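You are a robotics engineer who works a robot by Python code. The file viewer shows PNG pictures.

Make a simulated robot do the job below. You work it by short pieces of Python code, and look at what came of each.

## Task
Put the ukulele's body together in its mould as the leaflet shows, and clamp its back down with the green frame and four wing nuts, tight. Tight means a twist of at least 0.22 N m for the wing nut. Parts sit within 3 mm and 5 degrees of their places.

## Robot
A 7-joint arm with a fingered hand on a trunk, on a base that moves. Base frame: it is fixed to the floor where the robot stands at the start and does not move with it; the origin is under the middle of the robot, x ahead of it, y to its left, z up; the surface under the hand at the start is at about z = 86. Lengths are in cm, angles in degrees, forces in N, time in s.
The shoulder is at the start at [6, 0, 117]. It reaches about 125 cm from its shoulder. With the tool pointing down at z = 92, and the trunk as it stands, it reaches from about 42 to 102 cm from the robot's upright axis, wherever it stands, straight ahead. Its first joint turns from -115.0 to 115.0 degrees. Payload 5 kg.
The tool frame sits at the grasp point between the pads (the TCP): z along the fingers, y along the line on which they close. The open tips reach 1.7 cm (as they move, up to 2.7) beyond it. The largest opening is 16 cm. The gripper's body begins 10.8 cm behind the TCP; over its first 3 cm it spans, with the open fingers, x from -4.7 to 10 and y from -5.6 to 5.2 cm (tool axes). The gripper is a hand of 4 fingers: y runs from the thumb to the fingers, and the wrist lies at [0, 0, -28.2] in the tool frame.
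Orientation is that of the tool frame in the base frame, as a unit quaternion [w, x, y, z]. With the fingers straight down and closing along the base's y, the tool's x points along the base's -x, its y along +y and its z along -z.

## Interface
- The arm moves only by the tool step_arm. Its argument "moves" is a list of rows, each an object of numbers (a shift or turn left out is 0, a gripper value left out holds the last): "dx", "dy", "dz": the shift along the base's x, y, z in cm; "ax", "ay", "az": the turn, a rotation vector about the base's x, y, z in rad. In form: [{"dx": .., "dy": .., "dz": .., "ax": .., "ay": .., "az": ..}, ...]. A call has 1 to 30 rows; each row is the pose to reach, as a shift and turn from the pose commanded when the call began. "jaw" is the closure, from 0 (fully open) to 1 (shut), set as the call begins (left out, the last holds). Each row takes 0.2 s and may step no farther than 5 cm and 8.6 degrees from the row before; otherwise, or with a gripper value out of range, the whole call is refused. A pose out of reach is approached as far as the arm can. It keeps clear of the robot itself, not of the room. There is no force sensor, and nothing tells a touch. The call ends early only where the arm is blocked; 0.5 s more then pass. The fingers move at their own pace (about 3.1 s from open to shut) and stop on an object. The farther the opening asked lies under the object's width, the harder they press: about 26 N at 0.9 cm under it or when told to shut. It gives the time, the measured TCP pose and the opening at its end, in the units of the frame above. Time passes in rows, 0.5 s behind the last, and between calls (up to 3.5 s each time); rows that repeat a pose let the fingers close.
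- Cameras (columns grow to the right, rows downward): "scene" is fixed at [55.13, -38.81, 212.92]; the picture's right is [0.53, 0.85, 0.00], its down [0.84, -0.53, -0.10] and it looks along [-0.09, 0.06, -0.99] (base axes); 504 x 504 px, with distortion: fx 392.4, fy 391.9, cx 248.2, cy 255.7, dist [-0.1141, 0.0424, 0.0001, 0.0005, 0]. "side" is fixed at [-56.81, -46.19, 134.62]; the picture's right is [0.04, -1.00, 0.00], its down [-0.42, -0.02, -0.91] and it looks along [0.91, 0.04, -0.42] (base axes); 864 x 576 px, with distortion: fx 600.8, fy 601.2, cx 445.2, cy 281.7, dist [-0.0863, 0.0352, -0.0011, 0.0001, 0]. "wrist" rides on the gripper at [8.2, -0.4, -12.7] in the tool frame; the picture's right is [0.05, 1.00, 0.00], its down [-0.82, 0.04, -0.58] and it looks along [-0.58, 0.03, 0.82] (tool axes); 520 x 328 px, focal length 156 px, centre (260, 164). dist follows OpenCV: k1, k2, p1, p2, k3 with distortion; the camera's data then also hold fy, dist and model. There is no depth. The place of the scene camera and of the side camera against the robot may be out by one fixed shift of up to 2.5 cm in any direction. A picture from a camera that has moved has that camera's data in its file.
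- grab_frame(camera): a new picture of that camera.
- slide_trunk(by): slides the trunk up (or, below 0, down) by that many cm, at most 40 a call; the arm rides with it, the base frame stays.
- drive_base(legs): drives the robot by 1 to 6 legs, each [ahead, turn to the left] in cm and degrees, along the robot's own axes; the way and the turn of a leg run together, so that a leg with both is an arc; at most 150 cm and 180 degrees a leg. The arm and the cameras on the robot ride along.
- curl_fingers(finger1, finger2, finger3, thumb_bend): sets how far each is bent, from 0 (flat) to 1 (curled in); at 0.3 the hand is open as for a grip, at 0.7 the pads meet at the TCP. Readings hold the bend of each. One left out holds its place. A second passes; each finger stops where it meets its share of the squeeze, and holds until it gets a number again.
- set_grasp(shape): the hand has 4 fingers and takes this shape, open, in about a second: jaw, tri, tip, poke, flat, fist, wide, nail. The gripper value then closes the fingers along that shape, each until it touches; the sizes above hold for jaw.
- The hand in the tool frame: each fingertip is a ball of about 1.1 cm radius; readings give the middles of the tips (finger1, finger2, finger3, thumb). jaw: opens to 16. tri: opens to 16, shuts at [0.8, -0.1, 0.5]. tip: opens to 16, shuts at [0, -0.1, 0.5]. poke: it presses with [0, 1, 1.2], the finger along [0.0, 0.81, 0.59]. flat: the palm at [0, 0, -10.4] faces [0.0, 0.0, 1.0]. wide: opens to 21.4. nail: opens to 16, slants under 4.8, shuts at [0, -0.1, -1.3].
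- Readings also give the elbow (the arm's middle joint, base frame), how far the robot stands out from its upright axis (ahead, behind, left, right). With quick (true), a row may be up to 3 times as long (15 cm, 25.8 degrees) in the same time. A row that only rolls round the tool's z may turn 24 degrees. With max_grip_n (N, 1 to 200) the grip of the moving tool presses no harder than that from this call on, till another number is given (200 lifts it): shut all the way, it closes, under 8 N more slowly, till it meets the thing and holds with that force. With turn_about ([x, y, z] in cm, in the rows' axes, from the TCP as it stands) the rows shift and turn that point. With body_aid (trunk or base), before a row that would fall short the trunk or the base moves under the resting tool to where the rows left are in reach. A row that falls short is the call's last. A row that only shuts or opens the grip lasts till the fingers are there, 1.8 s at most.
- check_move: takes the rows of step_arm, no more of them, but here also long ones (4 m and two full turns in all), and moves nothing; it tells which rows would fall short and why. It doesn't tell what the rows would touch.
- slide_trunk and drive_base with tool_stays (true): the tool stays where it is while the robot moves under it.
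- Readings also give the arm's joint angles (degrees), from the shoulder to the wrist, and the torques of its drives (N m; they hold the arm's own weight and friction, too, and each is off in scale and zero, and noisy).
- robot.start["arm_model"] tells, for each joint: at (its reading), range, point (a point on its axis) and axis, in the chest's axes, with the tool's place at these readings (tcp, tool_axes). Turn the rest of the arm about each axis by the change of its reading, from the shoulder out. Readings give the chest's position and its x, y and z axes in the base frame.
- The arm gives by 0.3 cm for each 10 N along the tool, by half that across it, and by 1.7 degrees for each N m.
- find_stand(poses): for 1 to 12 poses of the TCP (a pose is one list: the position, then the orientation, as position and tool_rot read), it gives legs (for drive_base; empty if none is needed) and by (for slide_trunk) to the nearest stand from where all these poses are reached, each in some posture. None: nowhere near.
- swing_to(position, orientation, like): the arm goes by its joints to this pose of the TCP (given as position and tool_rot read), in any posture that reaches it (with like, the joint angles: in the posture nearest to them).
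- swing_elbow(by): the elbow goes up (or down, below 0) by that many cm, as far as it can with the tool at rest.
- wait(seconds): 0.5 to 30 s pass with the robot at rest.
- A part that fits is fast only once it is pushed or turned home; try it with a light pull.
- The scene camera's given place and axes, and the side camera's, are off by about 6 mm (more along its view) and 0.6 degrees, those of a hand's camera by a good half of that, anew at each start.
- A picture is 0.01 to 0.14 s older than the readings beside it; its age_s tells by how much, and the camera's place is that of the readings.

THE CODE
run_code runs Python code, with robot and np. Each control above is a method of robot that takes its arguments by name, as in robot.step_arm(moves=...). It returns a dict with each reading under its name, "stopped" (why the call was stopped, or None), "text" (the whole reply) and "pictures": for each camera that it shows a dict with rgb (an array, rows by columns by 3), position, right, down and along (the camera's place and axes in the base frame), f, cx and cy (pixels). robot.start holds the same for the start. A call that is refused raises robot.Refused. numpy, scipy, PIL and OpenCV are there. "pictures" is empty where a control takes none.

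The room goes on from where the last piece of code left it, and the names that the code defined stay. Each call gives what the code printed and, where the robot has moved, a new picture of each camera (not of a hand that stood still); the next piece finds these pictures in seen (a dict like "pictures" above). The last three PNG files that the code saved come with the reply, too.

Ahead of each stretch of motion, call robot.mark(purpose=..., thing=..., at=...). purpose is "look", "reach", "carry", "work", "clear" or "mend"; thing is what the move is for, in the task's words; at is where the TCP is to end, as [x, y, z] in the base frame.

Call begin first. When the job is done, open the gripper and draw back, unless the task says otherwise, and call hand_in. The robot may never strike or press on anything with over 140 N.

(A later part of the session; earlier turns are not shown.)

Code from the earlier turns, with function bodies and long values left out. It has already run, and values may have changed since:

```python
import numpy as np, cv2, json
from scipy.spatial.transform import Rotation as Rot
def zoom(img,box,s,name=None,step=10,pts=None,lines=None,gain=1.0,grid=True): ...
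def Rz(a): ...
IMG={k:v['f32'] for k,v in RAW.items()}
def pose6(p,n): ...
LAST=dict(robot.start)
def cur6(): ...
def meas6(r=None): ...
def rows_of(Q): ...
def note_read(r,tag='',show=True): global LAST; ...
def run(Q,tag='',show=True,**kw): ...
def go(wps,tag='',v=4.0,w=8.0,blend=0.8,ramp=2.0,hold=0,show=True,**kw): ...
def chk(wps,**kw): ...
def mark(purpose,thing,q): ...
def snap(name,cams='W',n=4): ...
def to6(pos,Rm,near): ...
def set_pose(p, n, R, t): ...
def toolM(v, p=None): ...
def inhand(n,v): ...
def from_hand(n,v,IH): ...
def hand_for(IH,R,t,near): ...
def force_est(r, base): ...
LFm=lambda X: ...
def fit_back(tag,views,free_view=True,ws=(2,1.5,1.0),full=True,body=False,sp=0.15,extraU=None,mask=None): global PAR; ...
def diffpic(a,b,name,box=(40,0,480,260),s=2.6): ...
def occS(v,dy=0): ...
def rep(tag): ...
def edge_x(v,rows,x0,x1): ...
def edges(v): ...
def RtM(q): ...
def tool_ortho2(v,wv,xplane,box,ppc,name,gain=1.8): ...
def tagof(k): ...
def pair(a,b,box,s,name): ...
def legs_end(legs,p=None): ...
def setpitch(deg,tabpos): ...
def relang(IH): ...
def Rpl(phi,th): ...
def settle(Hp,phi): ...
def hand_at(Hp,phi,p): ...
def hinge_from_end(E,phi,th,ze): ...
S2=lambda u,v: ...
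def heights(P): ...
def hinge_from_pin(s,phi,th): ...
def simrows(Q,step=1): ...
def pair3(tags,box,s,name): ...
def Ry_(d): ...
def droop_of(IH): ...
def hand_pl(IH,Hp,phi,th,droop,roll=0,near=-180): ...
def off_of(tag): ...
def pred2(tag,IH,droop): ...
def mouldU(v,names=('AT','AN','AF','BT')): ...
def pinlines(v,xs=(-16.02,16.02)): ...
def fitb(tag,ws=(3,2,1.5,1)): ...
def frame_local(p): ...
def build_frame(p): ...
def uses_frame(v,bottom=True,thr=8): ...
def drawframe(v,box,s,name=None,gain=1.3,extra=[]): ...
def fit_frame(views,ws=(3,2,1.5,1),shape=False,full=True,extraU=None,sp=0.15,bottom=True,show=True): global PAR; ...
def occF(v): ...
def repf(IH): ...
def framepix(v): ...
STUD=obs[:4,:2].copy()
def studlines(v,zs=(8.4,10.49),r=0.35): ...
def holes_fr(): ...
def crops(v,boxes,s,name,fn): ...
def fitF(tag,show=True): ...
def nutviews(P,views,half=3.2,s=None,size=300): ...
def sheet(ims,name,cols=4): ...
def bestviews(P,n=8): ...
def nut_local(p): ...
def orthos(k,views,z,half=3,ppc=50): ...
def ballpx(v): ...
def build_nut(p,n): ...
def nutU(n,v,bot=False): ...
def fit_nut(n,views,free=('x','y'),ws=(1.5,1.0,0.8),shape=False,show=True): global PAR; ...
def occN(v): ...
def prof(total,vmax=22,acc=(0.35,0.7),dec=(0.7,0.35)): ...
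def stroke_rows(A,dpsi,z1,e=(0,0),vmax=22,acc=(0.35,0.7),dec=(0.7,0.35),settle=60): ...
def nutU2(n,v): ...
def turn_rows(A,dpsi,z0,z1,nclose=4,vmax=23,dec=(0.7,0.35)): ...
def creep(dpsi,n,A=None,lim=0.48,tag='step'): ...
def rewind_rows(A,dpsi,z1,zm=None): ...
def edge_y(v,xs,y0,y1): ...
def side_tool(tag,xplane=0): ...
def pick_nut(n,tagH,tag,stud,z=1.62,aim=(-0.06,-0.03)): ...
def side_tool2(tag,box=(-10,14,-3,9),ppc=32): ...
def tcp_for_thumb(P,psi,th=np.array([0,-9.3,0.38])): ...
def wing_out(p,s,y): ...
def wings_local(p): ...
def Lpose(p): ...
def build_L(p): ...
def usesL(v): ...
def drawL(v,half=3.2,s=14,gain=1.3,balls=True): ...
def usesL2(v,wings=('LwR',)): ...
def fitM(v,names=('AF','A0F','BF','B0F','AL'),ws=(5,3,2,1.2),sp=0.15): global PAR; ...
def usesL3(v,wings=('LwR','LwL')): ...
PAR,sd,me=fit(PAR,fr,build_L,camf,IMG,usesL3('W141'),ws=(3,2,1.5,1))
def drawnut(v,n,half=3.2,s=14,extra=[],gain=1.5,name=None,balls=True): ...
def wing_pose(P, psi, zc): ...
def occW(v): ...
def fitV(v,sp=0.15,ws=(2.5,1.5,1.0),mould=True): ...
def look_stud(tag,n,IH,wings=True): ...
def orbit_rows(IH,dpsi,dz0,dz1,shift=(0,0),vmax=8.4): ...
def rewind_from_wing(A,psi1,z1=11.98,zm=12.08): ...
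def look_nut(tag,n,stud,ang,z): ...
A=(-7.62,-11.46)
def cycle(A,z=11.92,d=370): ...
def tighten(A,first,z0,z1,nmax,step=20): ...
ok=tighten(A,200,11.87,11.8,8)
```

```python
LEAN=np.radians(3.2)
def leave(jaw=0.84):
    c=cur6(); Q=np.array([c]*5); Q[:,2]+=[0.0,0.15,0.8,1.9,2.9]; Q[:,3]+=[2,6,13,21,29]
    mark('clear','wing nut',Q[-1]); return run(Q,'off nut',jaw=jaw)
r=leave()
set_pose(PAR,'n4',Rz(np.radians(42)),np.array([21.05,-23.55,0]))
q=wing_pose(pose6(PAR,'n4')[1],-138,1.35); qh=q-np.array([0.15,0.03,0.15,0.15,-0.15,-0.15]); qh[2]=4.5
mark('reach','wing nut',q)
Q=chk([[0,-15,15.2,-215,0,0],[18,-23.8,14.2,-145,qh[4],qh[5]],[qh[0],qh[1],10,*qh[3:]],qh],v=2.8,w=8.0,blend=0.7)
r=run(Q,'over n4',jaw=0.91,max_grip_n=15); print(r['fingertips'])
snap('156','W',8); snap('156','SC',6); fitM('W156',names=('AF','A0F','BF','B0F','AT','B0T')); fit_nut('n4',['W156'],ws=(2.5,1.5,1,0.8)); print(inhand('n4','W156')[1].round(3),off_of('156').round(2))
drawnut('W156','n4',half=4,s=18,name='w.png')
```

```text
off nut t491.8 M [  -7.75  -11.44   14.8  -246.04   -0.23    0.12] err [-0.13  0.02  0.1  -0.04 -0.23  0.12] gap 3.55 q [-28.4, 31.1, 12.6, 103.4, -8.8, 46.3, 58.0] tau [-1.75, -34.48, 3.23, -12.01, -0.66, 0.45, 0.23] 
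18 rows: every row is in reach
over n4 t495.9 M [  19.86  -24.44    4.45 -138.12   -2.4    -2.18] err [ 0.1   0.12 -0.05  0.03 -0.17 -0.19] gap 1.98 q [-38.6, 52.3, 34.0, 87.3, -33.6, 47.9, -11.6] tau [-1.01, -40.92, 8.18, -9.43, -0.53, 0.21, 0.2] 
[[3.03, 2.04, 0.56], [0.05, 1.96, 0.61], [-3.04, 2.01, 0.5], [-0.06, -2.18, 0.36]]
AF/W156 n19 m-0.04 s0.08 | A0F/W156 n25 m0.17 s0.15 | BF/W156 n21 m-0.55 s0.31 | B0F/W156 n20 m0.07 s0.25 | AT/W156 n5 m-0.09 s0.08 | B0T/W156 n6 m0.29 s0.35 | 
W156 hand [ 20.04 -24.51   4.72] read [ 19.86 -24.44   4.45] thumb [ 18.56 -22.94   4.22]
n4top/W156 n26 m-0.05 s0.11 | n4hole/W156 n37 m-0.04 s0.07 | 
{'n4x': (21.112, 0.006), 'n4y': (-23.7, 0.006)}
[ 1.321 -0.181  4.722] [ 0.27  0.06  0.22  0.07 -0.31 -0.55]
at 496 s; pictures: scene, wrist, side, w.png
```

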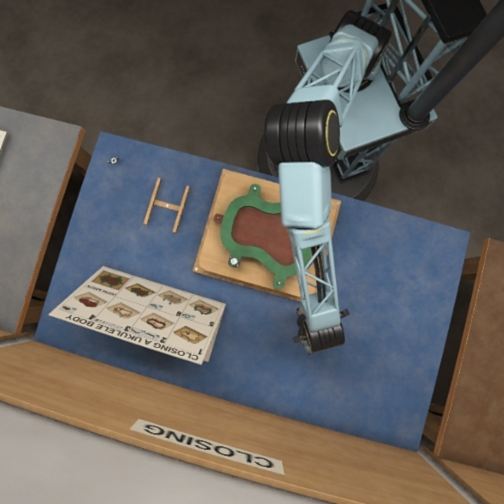

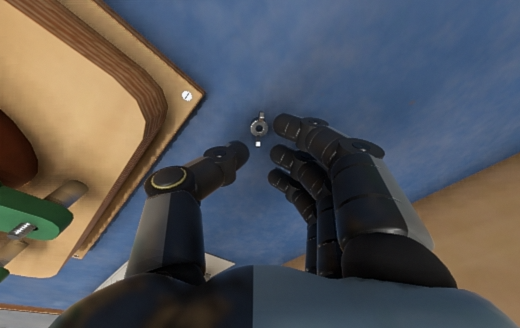

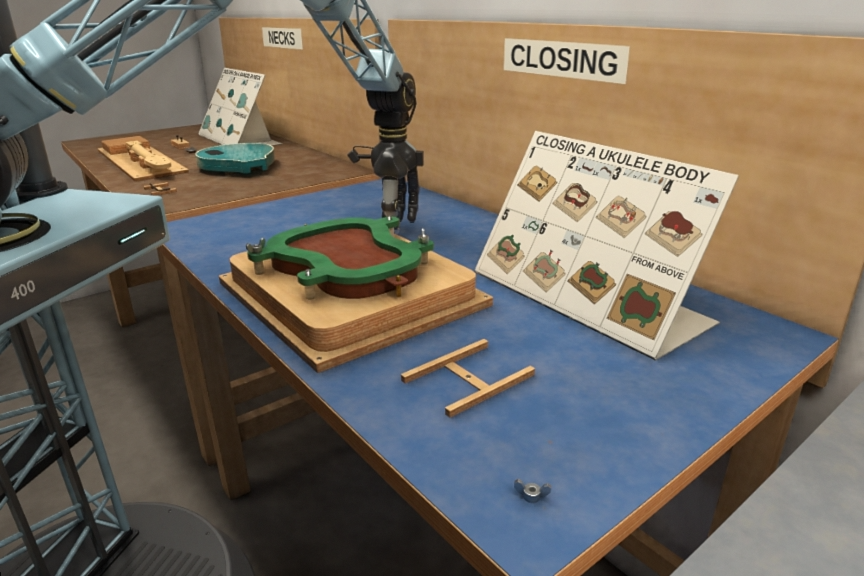

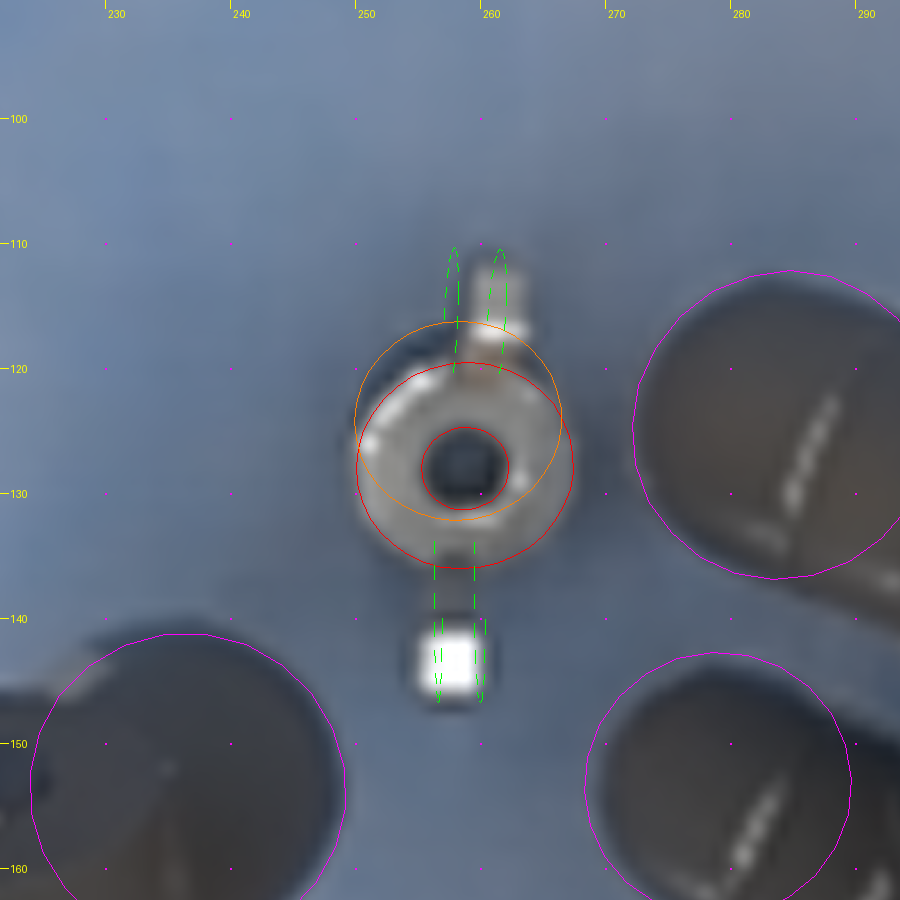

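```python
def pinch_wing(n,tagH,tag,psi,zc=1.38,names=('AF','A0F','BF','B0F','AT','B0T')):
    off=off_of(tagH); q=wing_pose(pose6(PAR,n)[1],psi,zc); qc=q-np.r_[off[:3],0.1,0.6*off[4],0.6*off[5]]; print(qc.round(2))
    r=go([qc],'down at wing',v=0.9,ramp=2); print(r['fingertips'])
    r=robot.curl_fingers(finger2=0.76,thumb_bend=0.76); note_read(r,'pinch wing'); print(r['fingertips'],r['bend'])
    snap(tag,'W',6); snap(tag,'SC',6)
    if names: fitM('W'+tag,names=names)
    fit_nut(n,['W'+tag]); Rt,tt=toolM('W'+tag); print('in hand',inhand(n,'W'+tag)[1].round(3),'tip heights',[(Rt@np.array(f)+tt)[2].round(2) for f in r['fingertips']])
    sheet([zoom(IMG[v],(238,112,284,170),14,None,gain=1.7) for v in('W146','W'+tag)],'w.png',2)
PAR['n4a']=np.radians(38.5)
pinch_wing('n4','156','157',-139.5)
```

```text
[  19.68  -24.71    1.66 -139.6    -2.25   -1.75]
down at wing t497.4 M [  19.65  -24.58    1.98 -139.5    -2.2    -2.04] err [-0.03  0.13  0.32  0.1   0.05 -0.29] gap 2.05 q [-39.1, 54.2, 32.9, 87.0, -34.6, 46.6, -9.7] tau [-0.03, -39.32, 6.52, -8.83, -1.05, -0.05, 0.12] 
[[3.03, 2.04, 0.56], [0.05, 1.96, 0.61], [-3.04, 2.01, 0.5], [-0.06, -2.18, 0.36]]
pinch wing t498.7 M [  19.61  -24.63    1.73 -139.5    -2.2    -2.04] err [-0.06  0.07  0.07  0.1   0.05 -0.29] gap 2.88 q [-39.2, 54.3, 32.8, 87.0, -34.7, 46.4, -9.6] tau [-0.91, -41.68, 8.13, -8.61, -0.67, 0.38, 0.09] 
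[[3.03, 2.04, 0.56], [0.05, 1.15, 0.33], [-3.04, 2.01, 0.5], [0.06, -1.14, 0.11]] [0.65, 0.71, 0.65, 0.69]
AF/W157 n13 m0.02 s0.11 | A0F/W157 n22 m0.06 s0.10 | BF/W157 n14 m-0.58 s0.66 | B0F/W157 n19 m0.11 s0.38 | AT/W157 n2 m-0.29 s0.08 | B0T/W157 n6 m0.11 s0.08 | 
W157 hand [ 19.88 -24.61   1.92] read [ 19.61 -24.63   1.73] thumb [ 19.19 -23.71   1.74]
n4top/W157 n24 m-0.03 s0.17 | n4hole/W157 n37 m-0.13 s0.11 | 
{'n4x': (21.178, 0.007), 'n4y': (-23.761, 0.006)}
in hand [1.538 0.092 1.929] tip heights [np.float64(1.48), np.float64(1.65), np.float64(1.52), np.float64(1.74)]
at 499 s; pictures: scene, wrist, side, w.png
```

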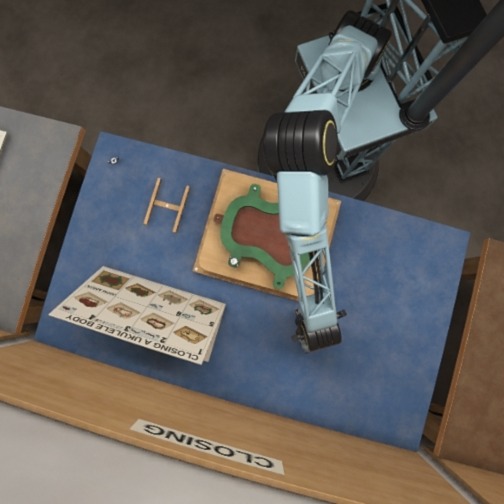

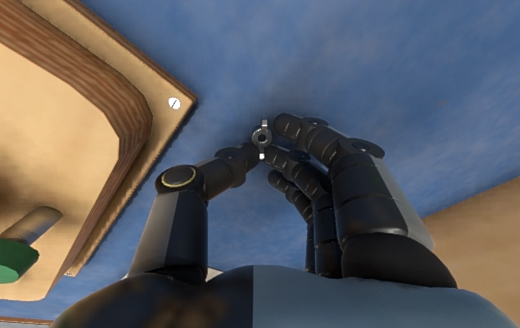

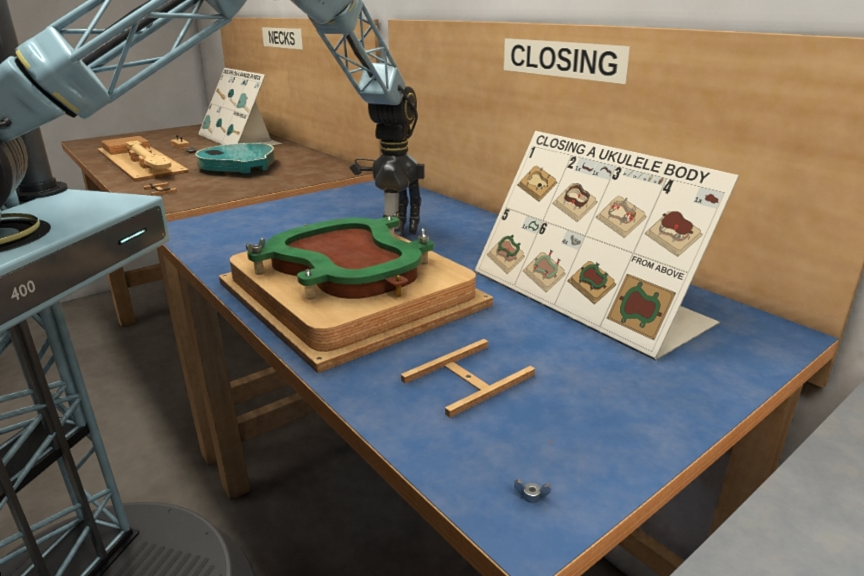

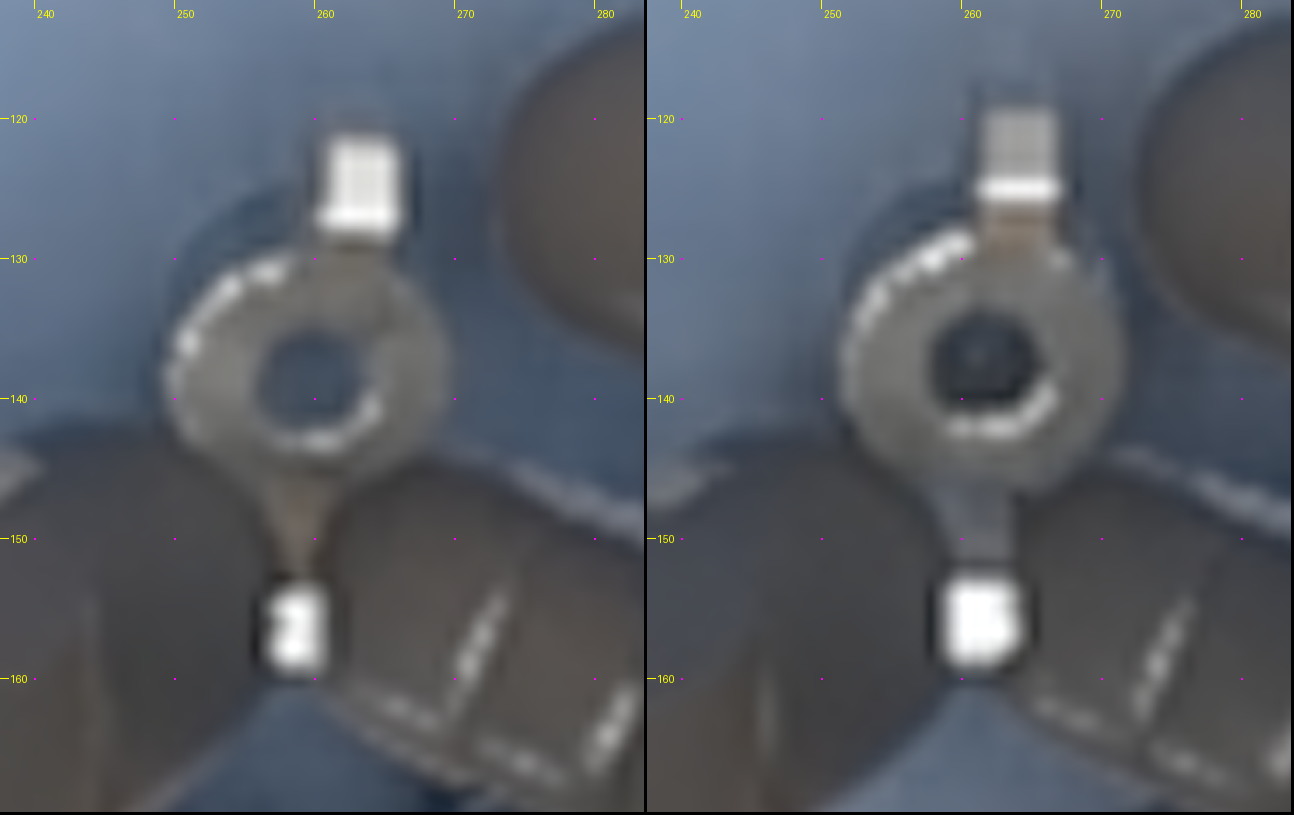

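```python
IHn4=inhand('n4','W157')
mark('carry','wing nut',[6.98,-13.94,12.3])
Q=np.array([cur6()]*5); Q[:,2]=[1.95,2.5,3.3,4.1,4.6]
r=run(Q,'lift nut'); print(r['fingertips'],r['bend'])
snap('158','W',6); snap('158','S',8)
from_hand('n4','W158',IHn4)
a=zoom(IMG['W157'],(238,112,284,170),11,None,gain=1.7); b=zoom(IMG['W158'],(238,112,284,170),11,None,gain=1.7); sheet([a,b,drawnut('S158','n4',half=4,s=11)],'w.png',3)
```

```text
lift nut t500.1 M [  19.69  -24.49    4.53 -139.5    -2.2    -2.04] err [ 0.01  0.22 -0.07  0.1   0.05 -0.29] gap 2.88 q [-38.7, 52.3, 33.8, 86.9, -33.5, 48.5, -10.3] tau [-1.14, -41.14, 8.6, -9.63, -0.47, 0.2, 0.21] 
[[3.03, 2.04, 0.56], [0.03, 1.2, 0.28], [-3.0, 2.09, 0.61], [0.06, -1.14, 0.11]] [0.65, 0.7, 0.65, 0.69]
at 500 s; pictures: scene, wrist, side, w.png
```

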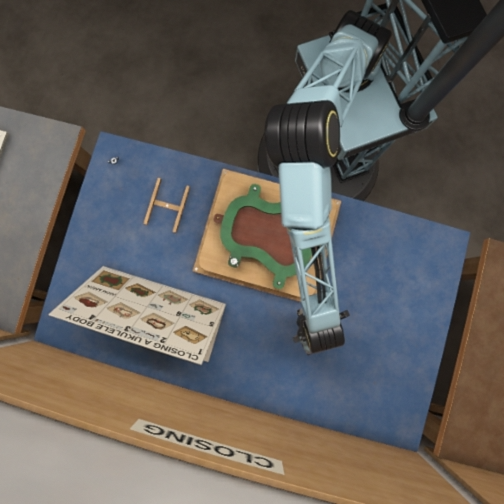

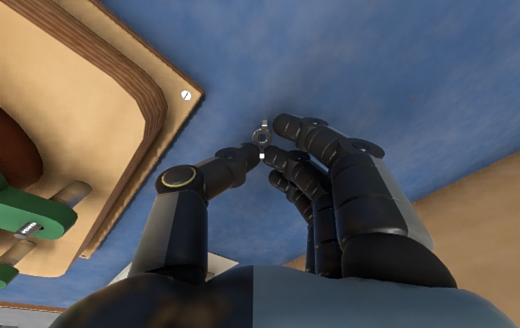

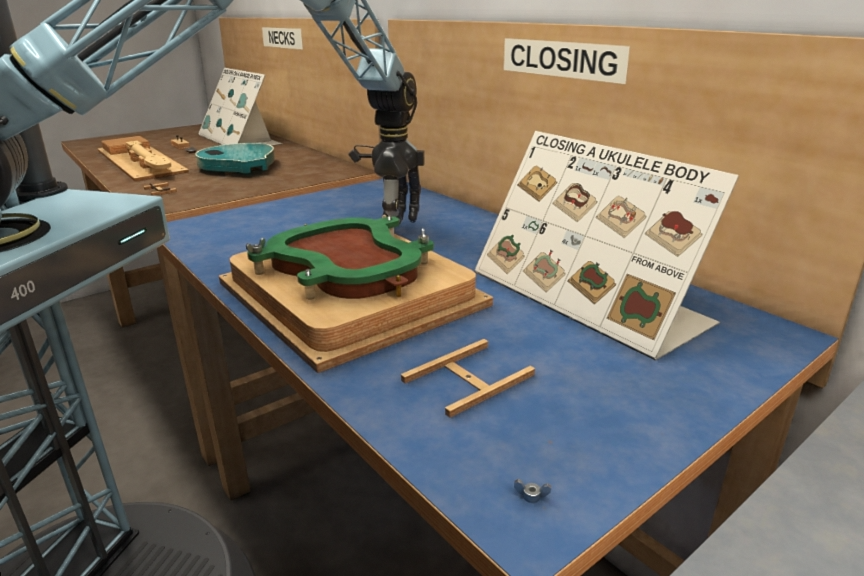

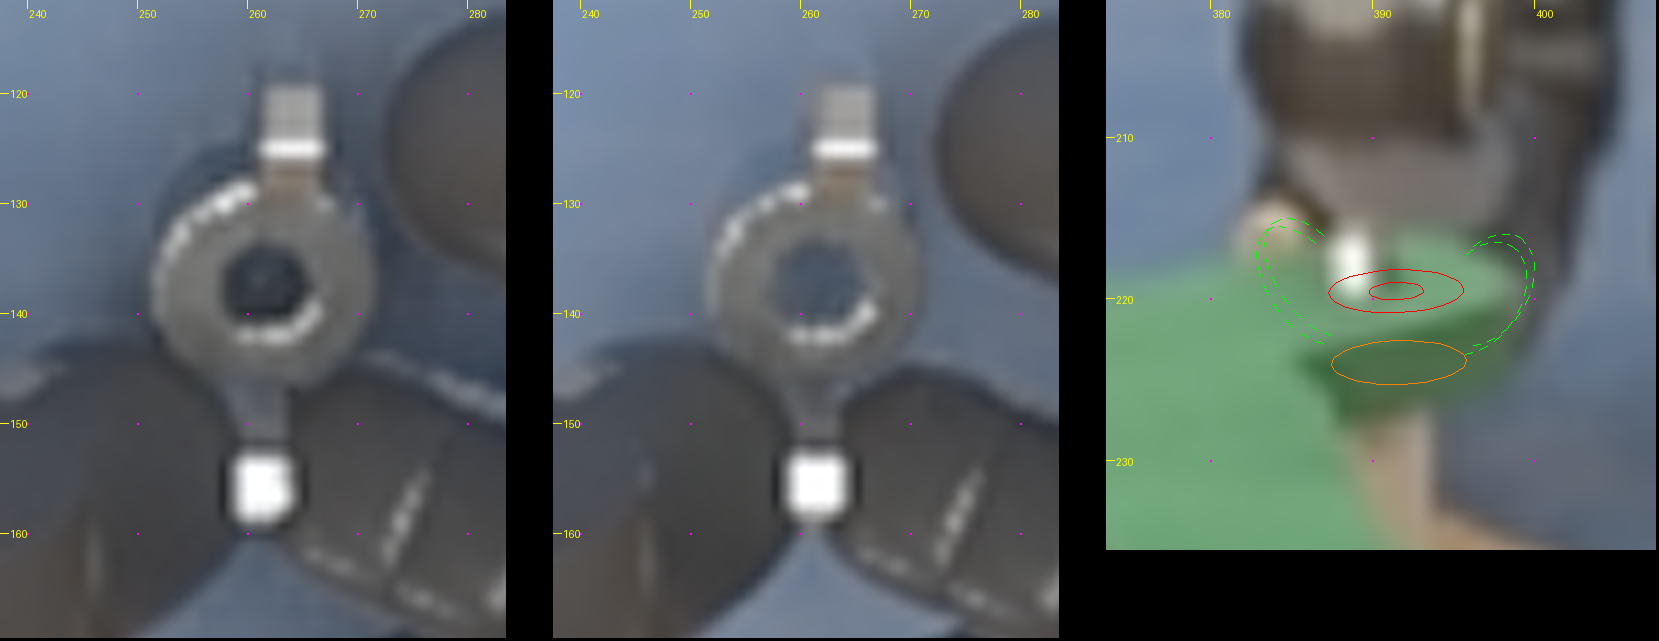

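```python
qt=hand_for(IHn4,Rz(PAR['n4a']),np.array([6.98,-13.94,12.6]),-139); print(qt.round(2))
qc=qt-np.array([0.17,0.08,0.12,0.25,-0.2,-0.25])
c=cur6()
r=go([[c[0]-1,c[1]+0.6,12.0,*c[3:]],[qc[0]+6,qc[1]-4.5,14.8,*qc[3:]],qc],'over FT',v=2.2,blend=0.8)
print(r['fingertips'])
look_stud('159','n4',IHn4)
```

```text
[   5.68  -14.79   14.52 -139.59   -2.27   -2.18]
over FT t503.2 M [   5.39  -14.74   14.4  -139.99   -1.97   -1.92] err [-0.12  0.13  0.   -0.15  0.1   0.01] gap 2.87 q [-20.0, 36.9, 39.2, 103.0, -27.9, 48.1, -21.6] tau [-0.66, -32.98, 6.84, -10.08, -0.65, 0.43, 0.16] 
[[3.03, 2.04, 0.56], [0.03, 1.2, 0.28], [-3.0, 2.09, 0.61], [0.06, -1.14, 0.11]]
Fo n59 m-0.11 s0.25 | Fi n103 m0.07 s0.17 | Fi_b n65 m0.02 s0.20
off [ 0.19  0.21  0.1   0.18  0.12 -0.06]
in hand [1.538 0.104 1.93 ] nut [  7.   -13.81  12.59]
at 503 s; pictures: scene, wrist, side, w.png
```

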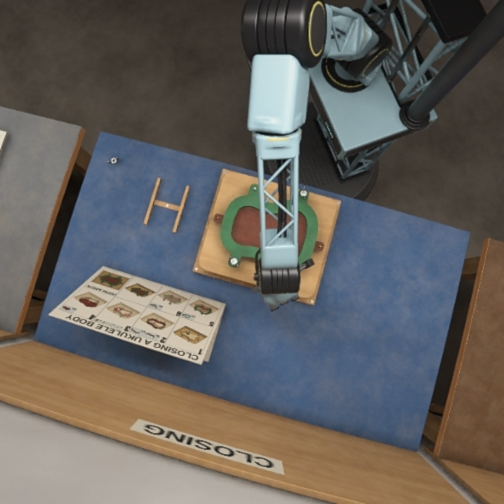

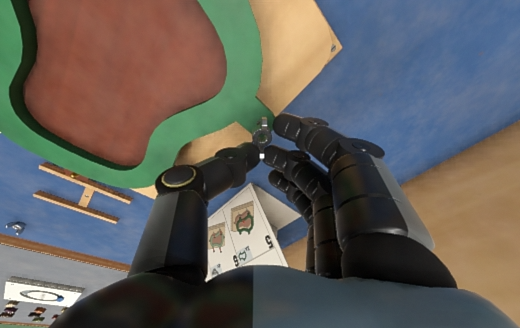

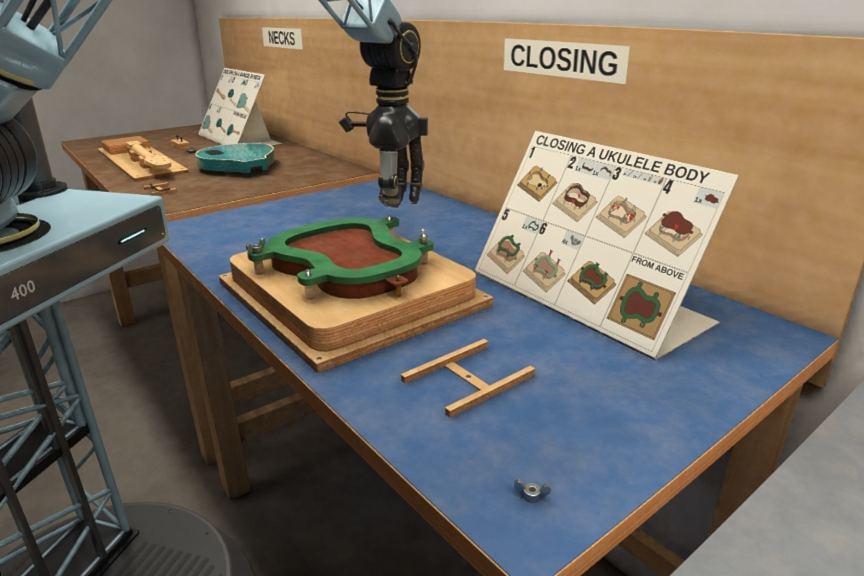

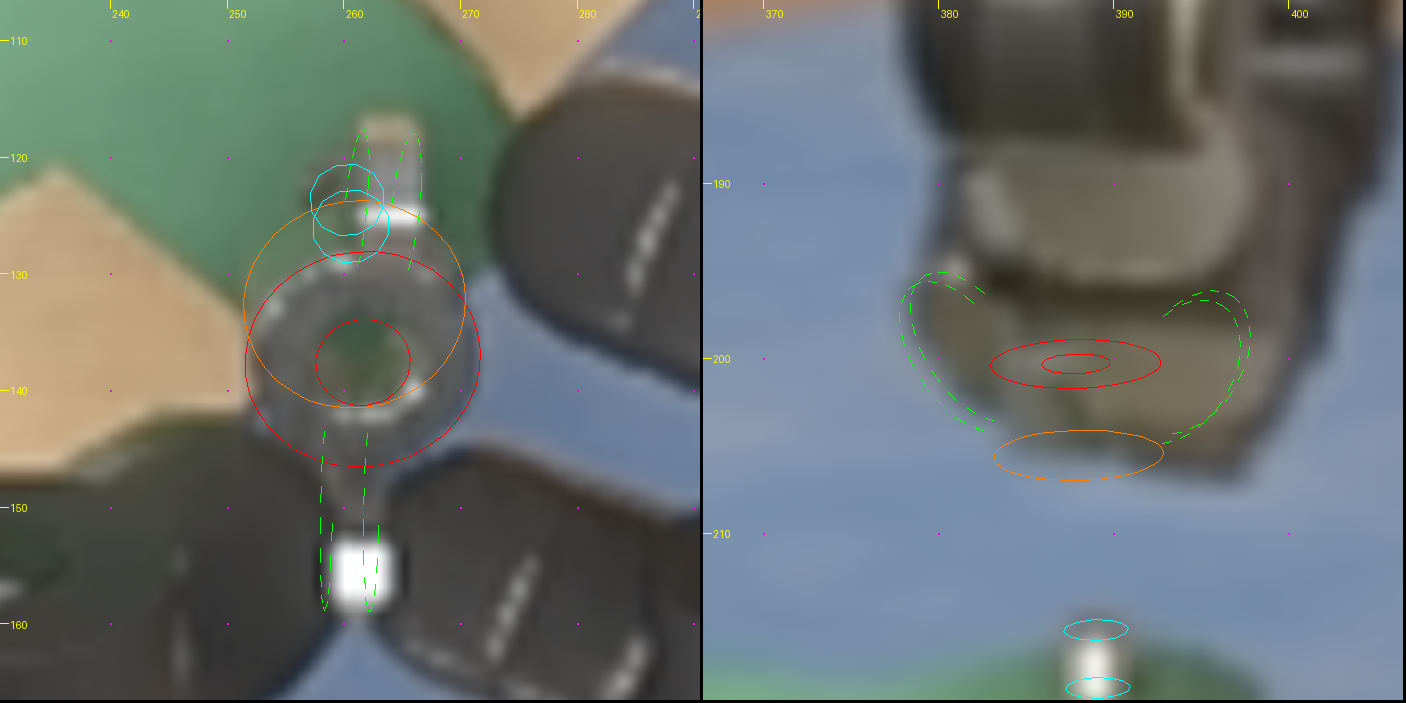

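```python
base=LAST; c=cur6(); q=c.copy(); q[:2]+=(-0.02,-0.04); q[2]=12.1
r=go([np.r_[q[:2],13.0,q[3:]],q],'on FT',v=0.55,blend=0.3,ramp=2.5)
print(r['fingertips'],force_est(r,base).round(1))
look_stud('160','n4',IHn4)
```

```text
on FT t504.9 M [   5.4   -14.76   12.17 -139.99   -1.86   -1.92] err [-0.08  0.15  0.07 -0.15  0.21  0.01] gap 2.87 q [-20.9, 38.5, 37.9, 103.5, -29.1, 46.2, -20.8] tau [-0.75, -34.43, 7.83, -9.1, -0.63, 0.19, 0.3] 
[[3.03, 2.04, 0.56], [0.03, 1.2, 0.28], [-3.0, 2.09, 0.61], [0.06, -1.14, 0.11]] [ 0.8 -0.4 -1. ]
Fo n51 m-0.13 s0.30 | Fi n69 m0.06 s0.20 | Fi_b n42 m0.00 s0.16
off [ 0.12  0.22  0.1   0.22  0.24 -0.06]
in hand [1.519 0.163 1.932] nut [  6.94 -13.9   10.28]
at 505 s; pictures: scene, wrist, side, w.png
```

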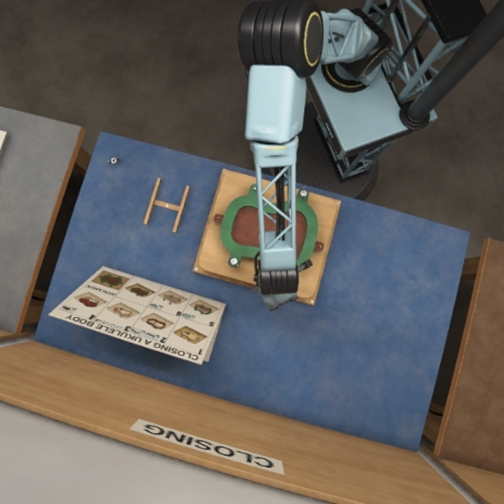

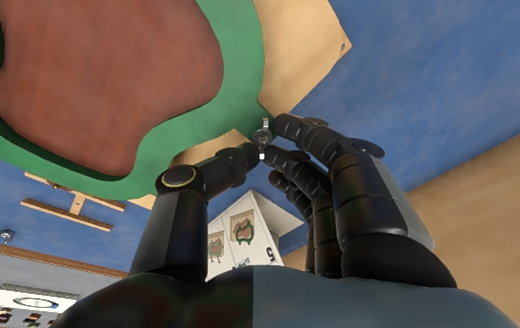

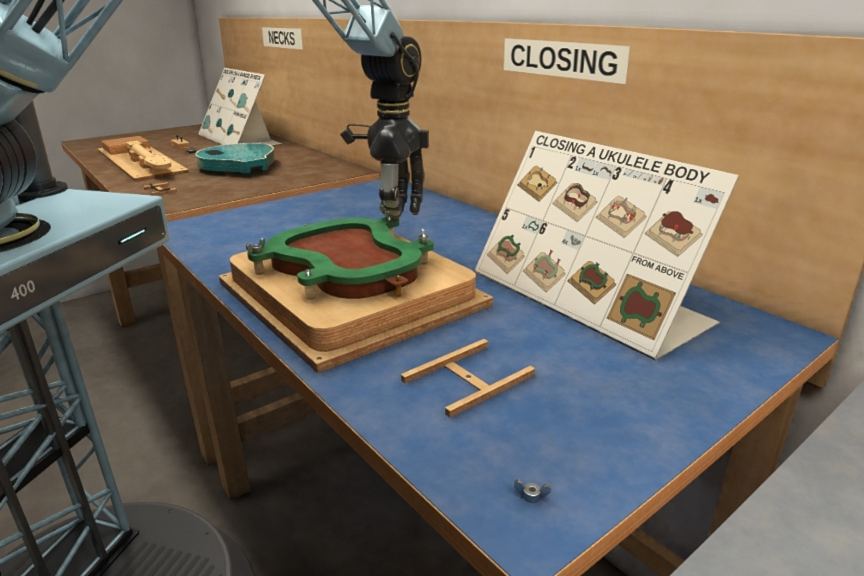

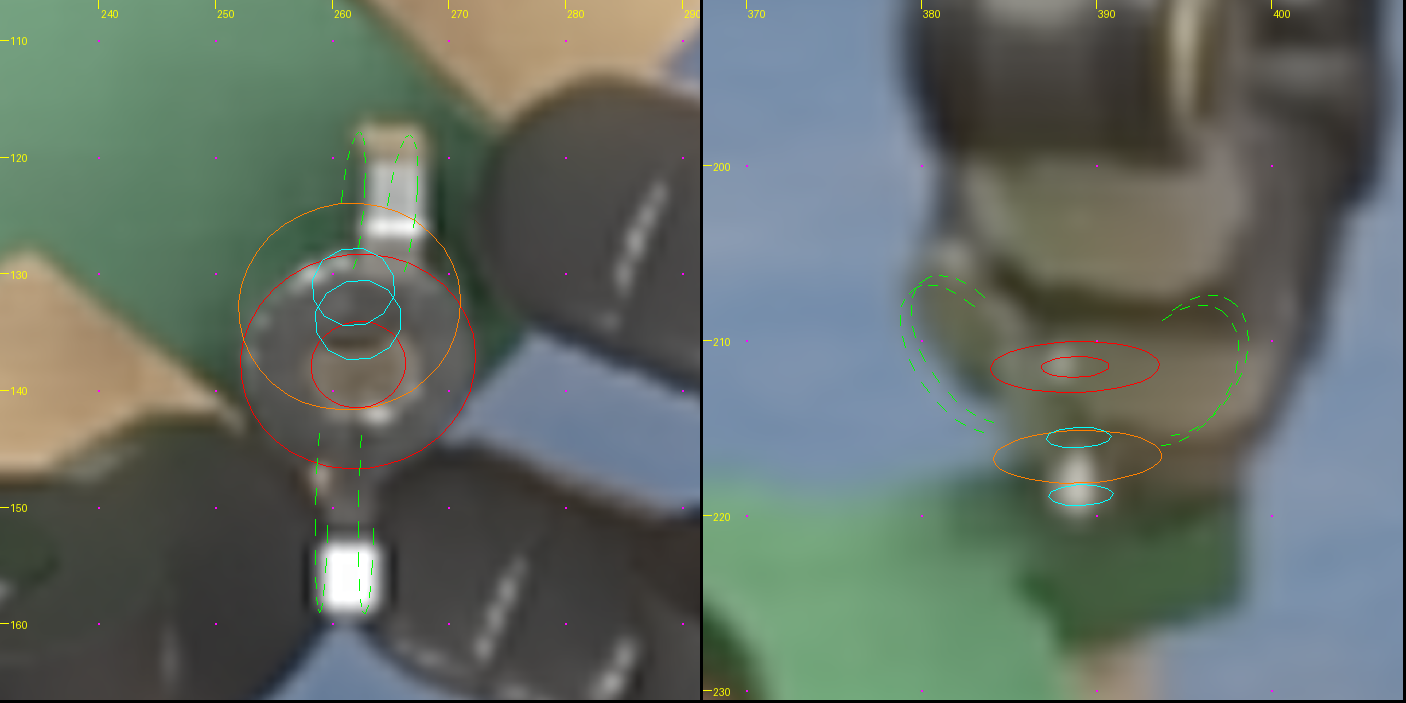

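```python
sheet([zoom(IMG[v],(245,112,279,165),14,None,gain=1.9,step=5) for v in('W158','W159','W160')],'a.png',3)
sheet([zoom(IMG['S159'],(374,190,402,222),17,None,gain=1.9,step=5),zoom(IMG['S160'],(375,201,403,233),17,None,gain=1.9,step=5),zoom(IMG['S149'],(408,223,438,258),15.7,None,gain=1.9,step=5)],'b.png',3)
```

```text
at 505 s; pictures: a.png, b.png
```

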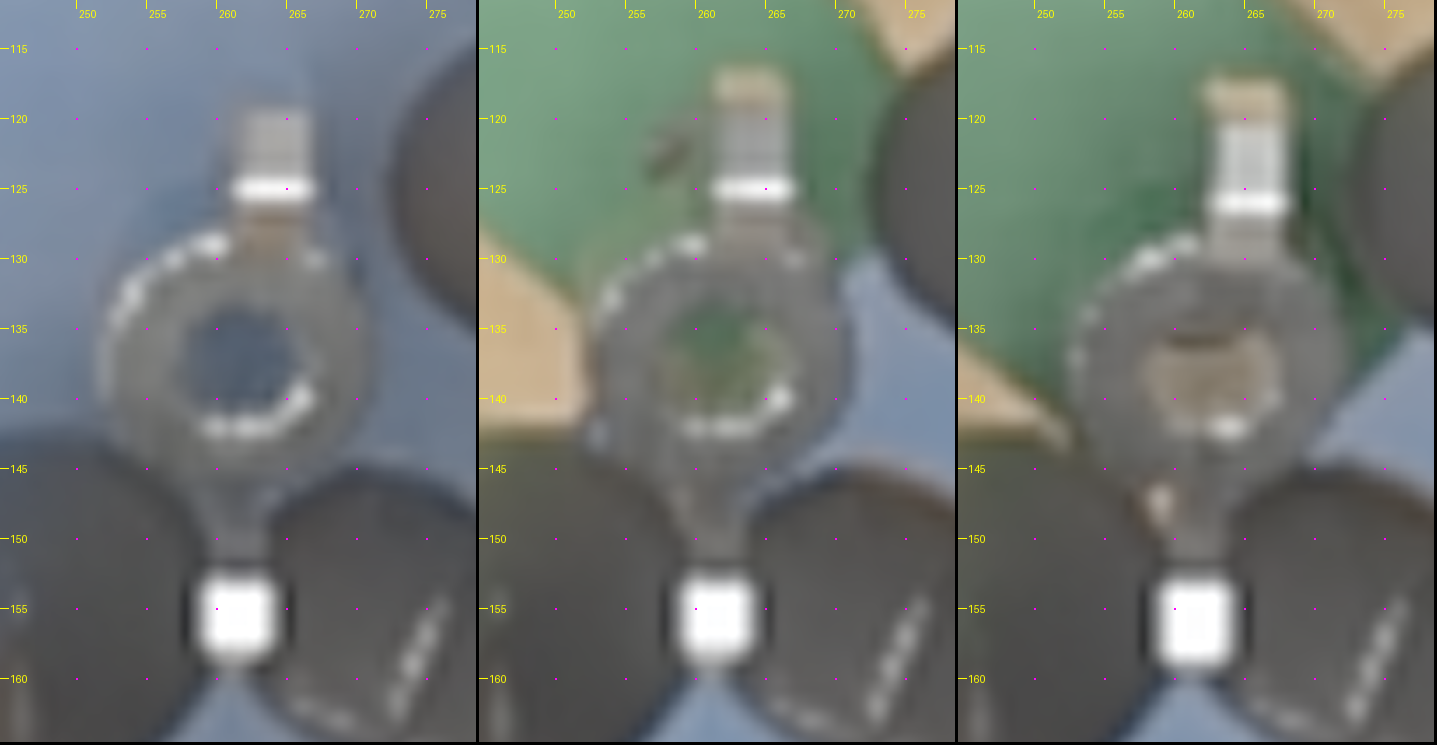

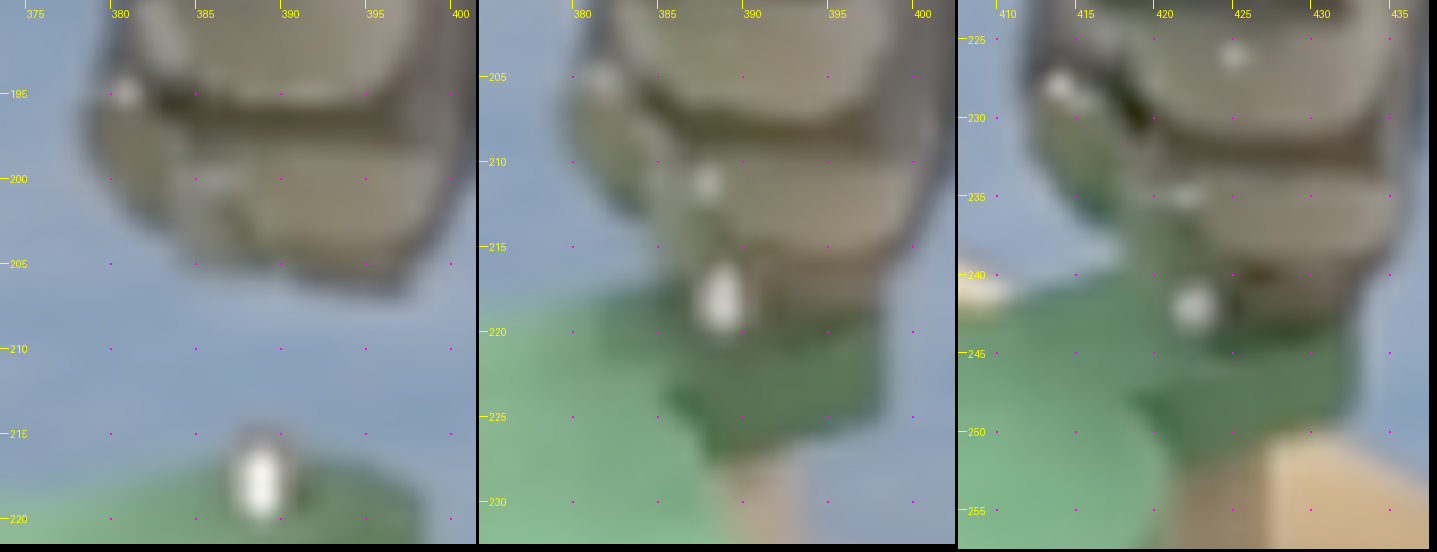

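```python
def orbit_rows(IH,dpsi,dz0,dz1,shift=(0,0),pitch=0,vmax=8.3):
    c=cur6(); R0=RtM(c); P=c[:3]+R0@IH[1]
    s=prof(dpsi,vmax,acc=(0.0,0.25,0.6),dec=(0.6,)); Q=[]
    for i,a in enumerate(s):
        k=min(1,(i+1)/3); R_=Rz(np.radians(a))@R0@Rot.from_rotvec([0,-np.radians(pitch)*k,0]).as_matrix()
        Pn=P+np.r_[np.array(shift)*k,dz0*k+dz1*a/dpsi]
        Q.append(to6(Pn-R_@IH[1],R_,c[3]+a))
    return np.array(Q),P
IHn4=(IHn4[0],np.array([1.58,0.15,1.8]))
Q,P=orbit_rows(IHn4,-164,-0.12,-0.14,(0.03,0.02),pitch=3); print(len(Q),P.round(2),Q[2].round(2),Q[-1].round(2),'tool x z-comp',RtM(cur6())[2,0].round(3),RtM(Q[2])[2,0].round(3))
assert RtM(Q[2])[2,0]<RtM(cur6())[2,0]
print(robot.check_move(moves=rows_of(Q))['text'].split('\n')[0])
mark('work','wing nut',Q[-1])
r=run(Q,'start FT'); print(r['fingertips'],r["joints allow a turn about the tool's z of"])
look_stud('161','n4',IHn4)
```

```text
23 [  6.85 -14.07  10.31] [   5.5   -14.67   12.05 -146.73   -3.93    0.84] [   7.91  -12.95   11.92 -303.91    3.95    0.75] tool x z-comp 0.002 -0.05
every row is in reach
start FT t509.9 M [   7.93  -12.71   12.03 -303.92    4.06    0.75] err [ 0.02  0.24  0.11 -0.02  0.11 -0.01] gap 2.81 q [-54.4, 33.6, -2.8, 102.3, 0.9, 48.2, 121.9] tau [-0.8, -35.62, 0.86, -12.68, -0.56, -0.38, 0.16] 
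[[3.03, 2.04, 0.56], [-0.02, 1.27, 0.43], [-3.0, 2.09, 0.61], [-0.01, -0.95, 0.07]] [100.0, -340.0]
Fo n82 m-0.06 s0.24 | Fo_b n9 m-0.50 s0.05 | Fi n52 m0.12 s0.15 | Fi_b n33 m-0.02 s0.24 | FlNNb n5 m0.07 s0.16 | FhFN n10 m0.49 s0.48 | FlFNa n7 m-0.01 s0.01 | FlFNa_b n7 m-0.22 s0.16 | FlFNb n5 m-0.23 s0.11 | FeFN n5 m-0.12 s0.04 | FeFN_b n5 m-0.11 s0.10 | FeFT_b n5 m-0.21 s0.21 | AF n15 m0.85 s0.17 | AL n6 m-0.21 s0.07
off [0.22 0.21 0.12 0.27 0.33 0.17]
in hand [1.62  0.154 1.798] nut [  7.07 -13.87  10.17]
at 510 s; pictures: scene, wrist, side, w.png
```

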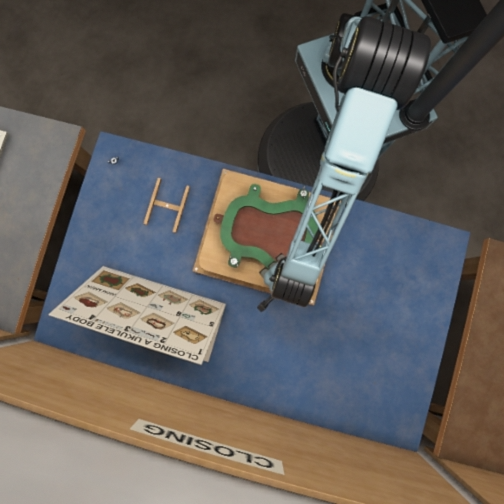

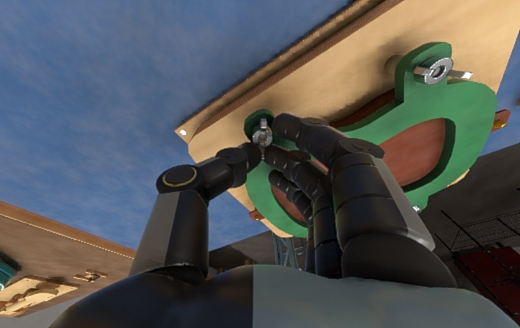

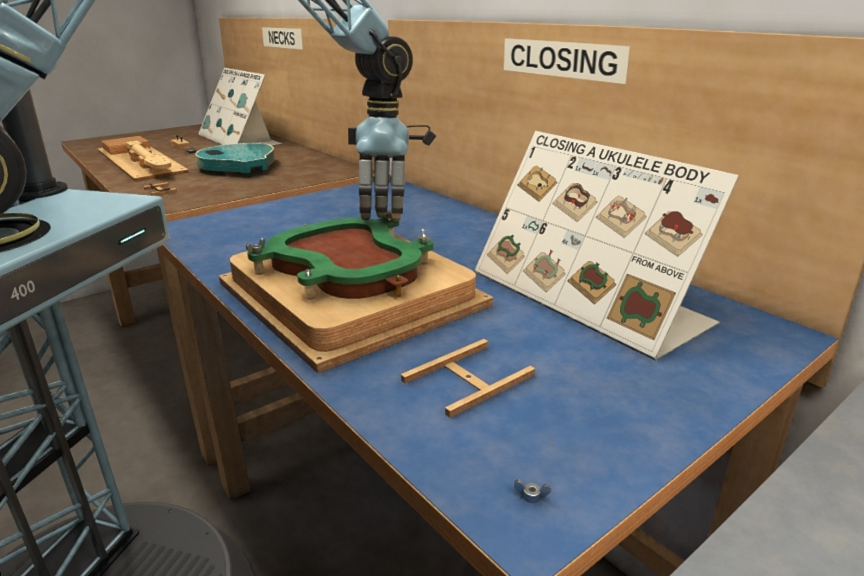

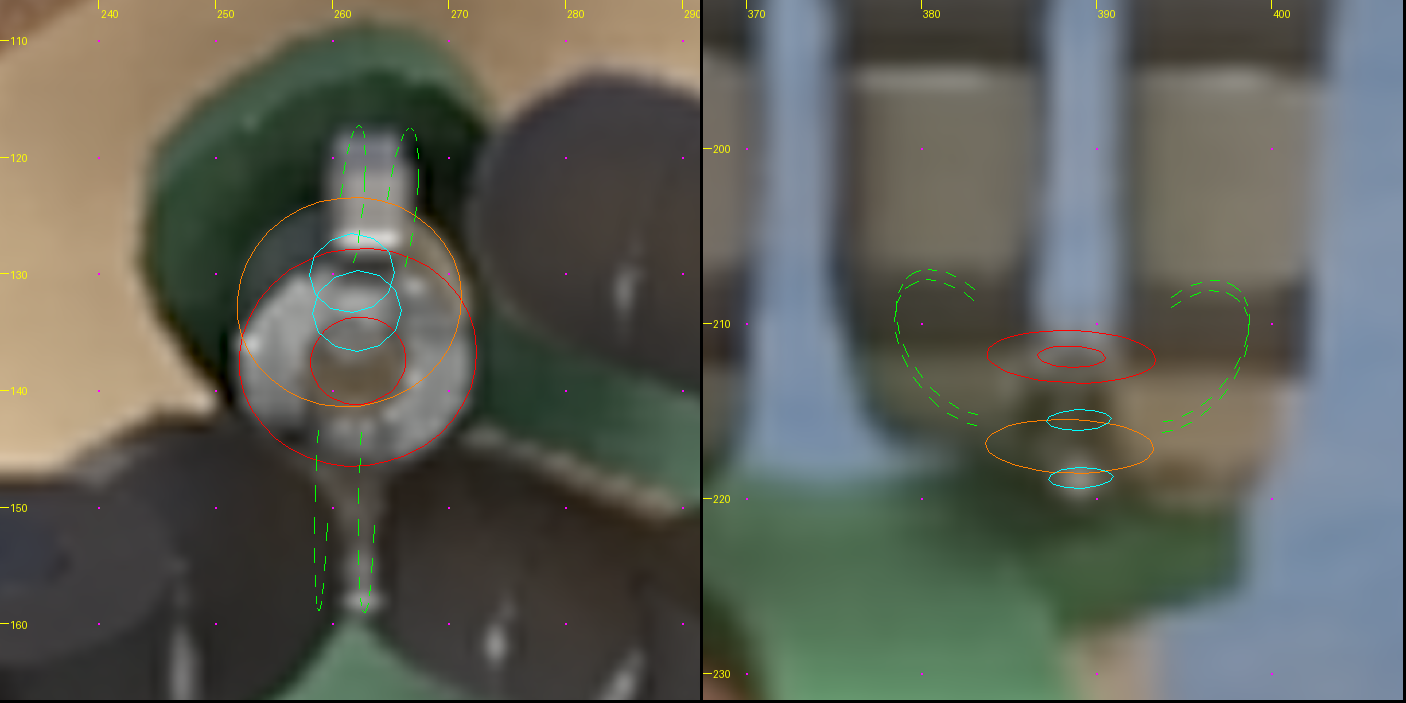

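```python
A=(6.84,-14.05)
r=run(rewind_from_wing(A,20,z1=11.95,zm=12.05),'rewind1',jaw=0.755)
look_nut('162','n4',STUD[3],58,10.275)
print(edge_y('S162',[387,388,389,390],205,214).round(2))
```

```text
rewind1 t515.7 M [  6.78 -14.01  11.95  20.04   0.02   0.11] err [-0.06  0.04 -0.    0.04  0.02  0.11] gap 5.23 q [-5.5, 56.4, 69.1, 103.5, -58.9, 65.4, -157.8] tau [-1.14, -35.21, 14.39, -5.57, -0.65, 0.38, 0.23] 
Fo n47 m-0.09 s0.13 | Fo_b n21 m-0.51 s0.08 | Fi n50 m0.18 s0.16 | Fi_b n28 m0.01 s0.14 | FlFNa n6 m-0.03 s0.16 | FlFNa_b n6 m0.22 s0.27 | AF n10 m0.17 s0.11
off [ 0.15 -0.01  0.32  0.31 -0.07 -0.14]
nut in hand [-0.03  0.12  1.99]
[205. 205. 205. 206.]
at 516 s; pictures: scene, wrist, side, w.png
```

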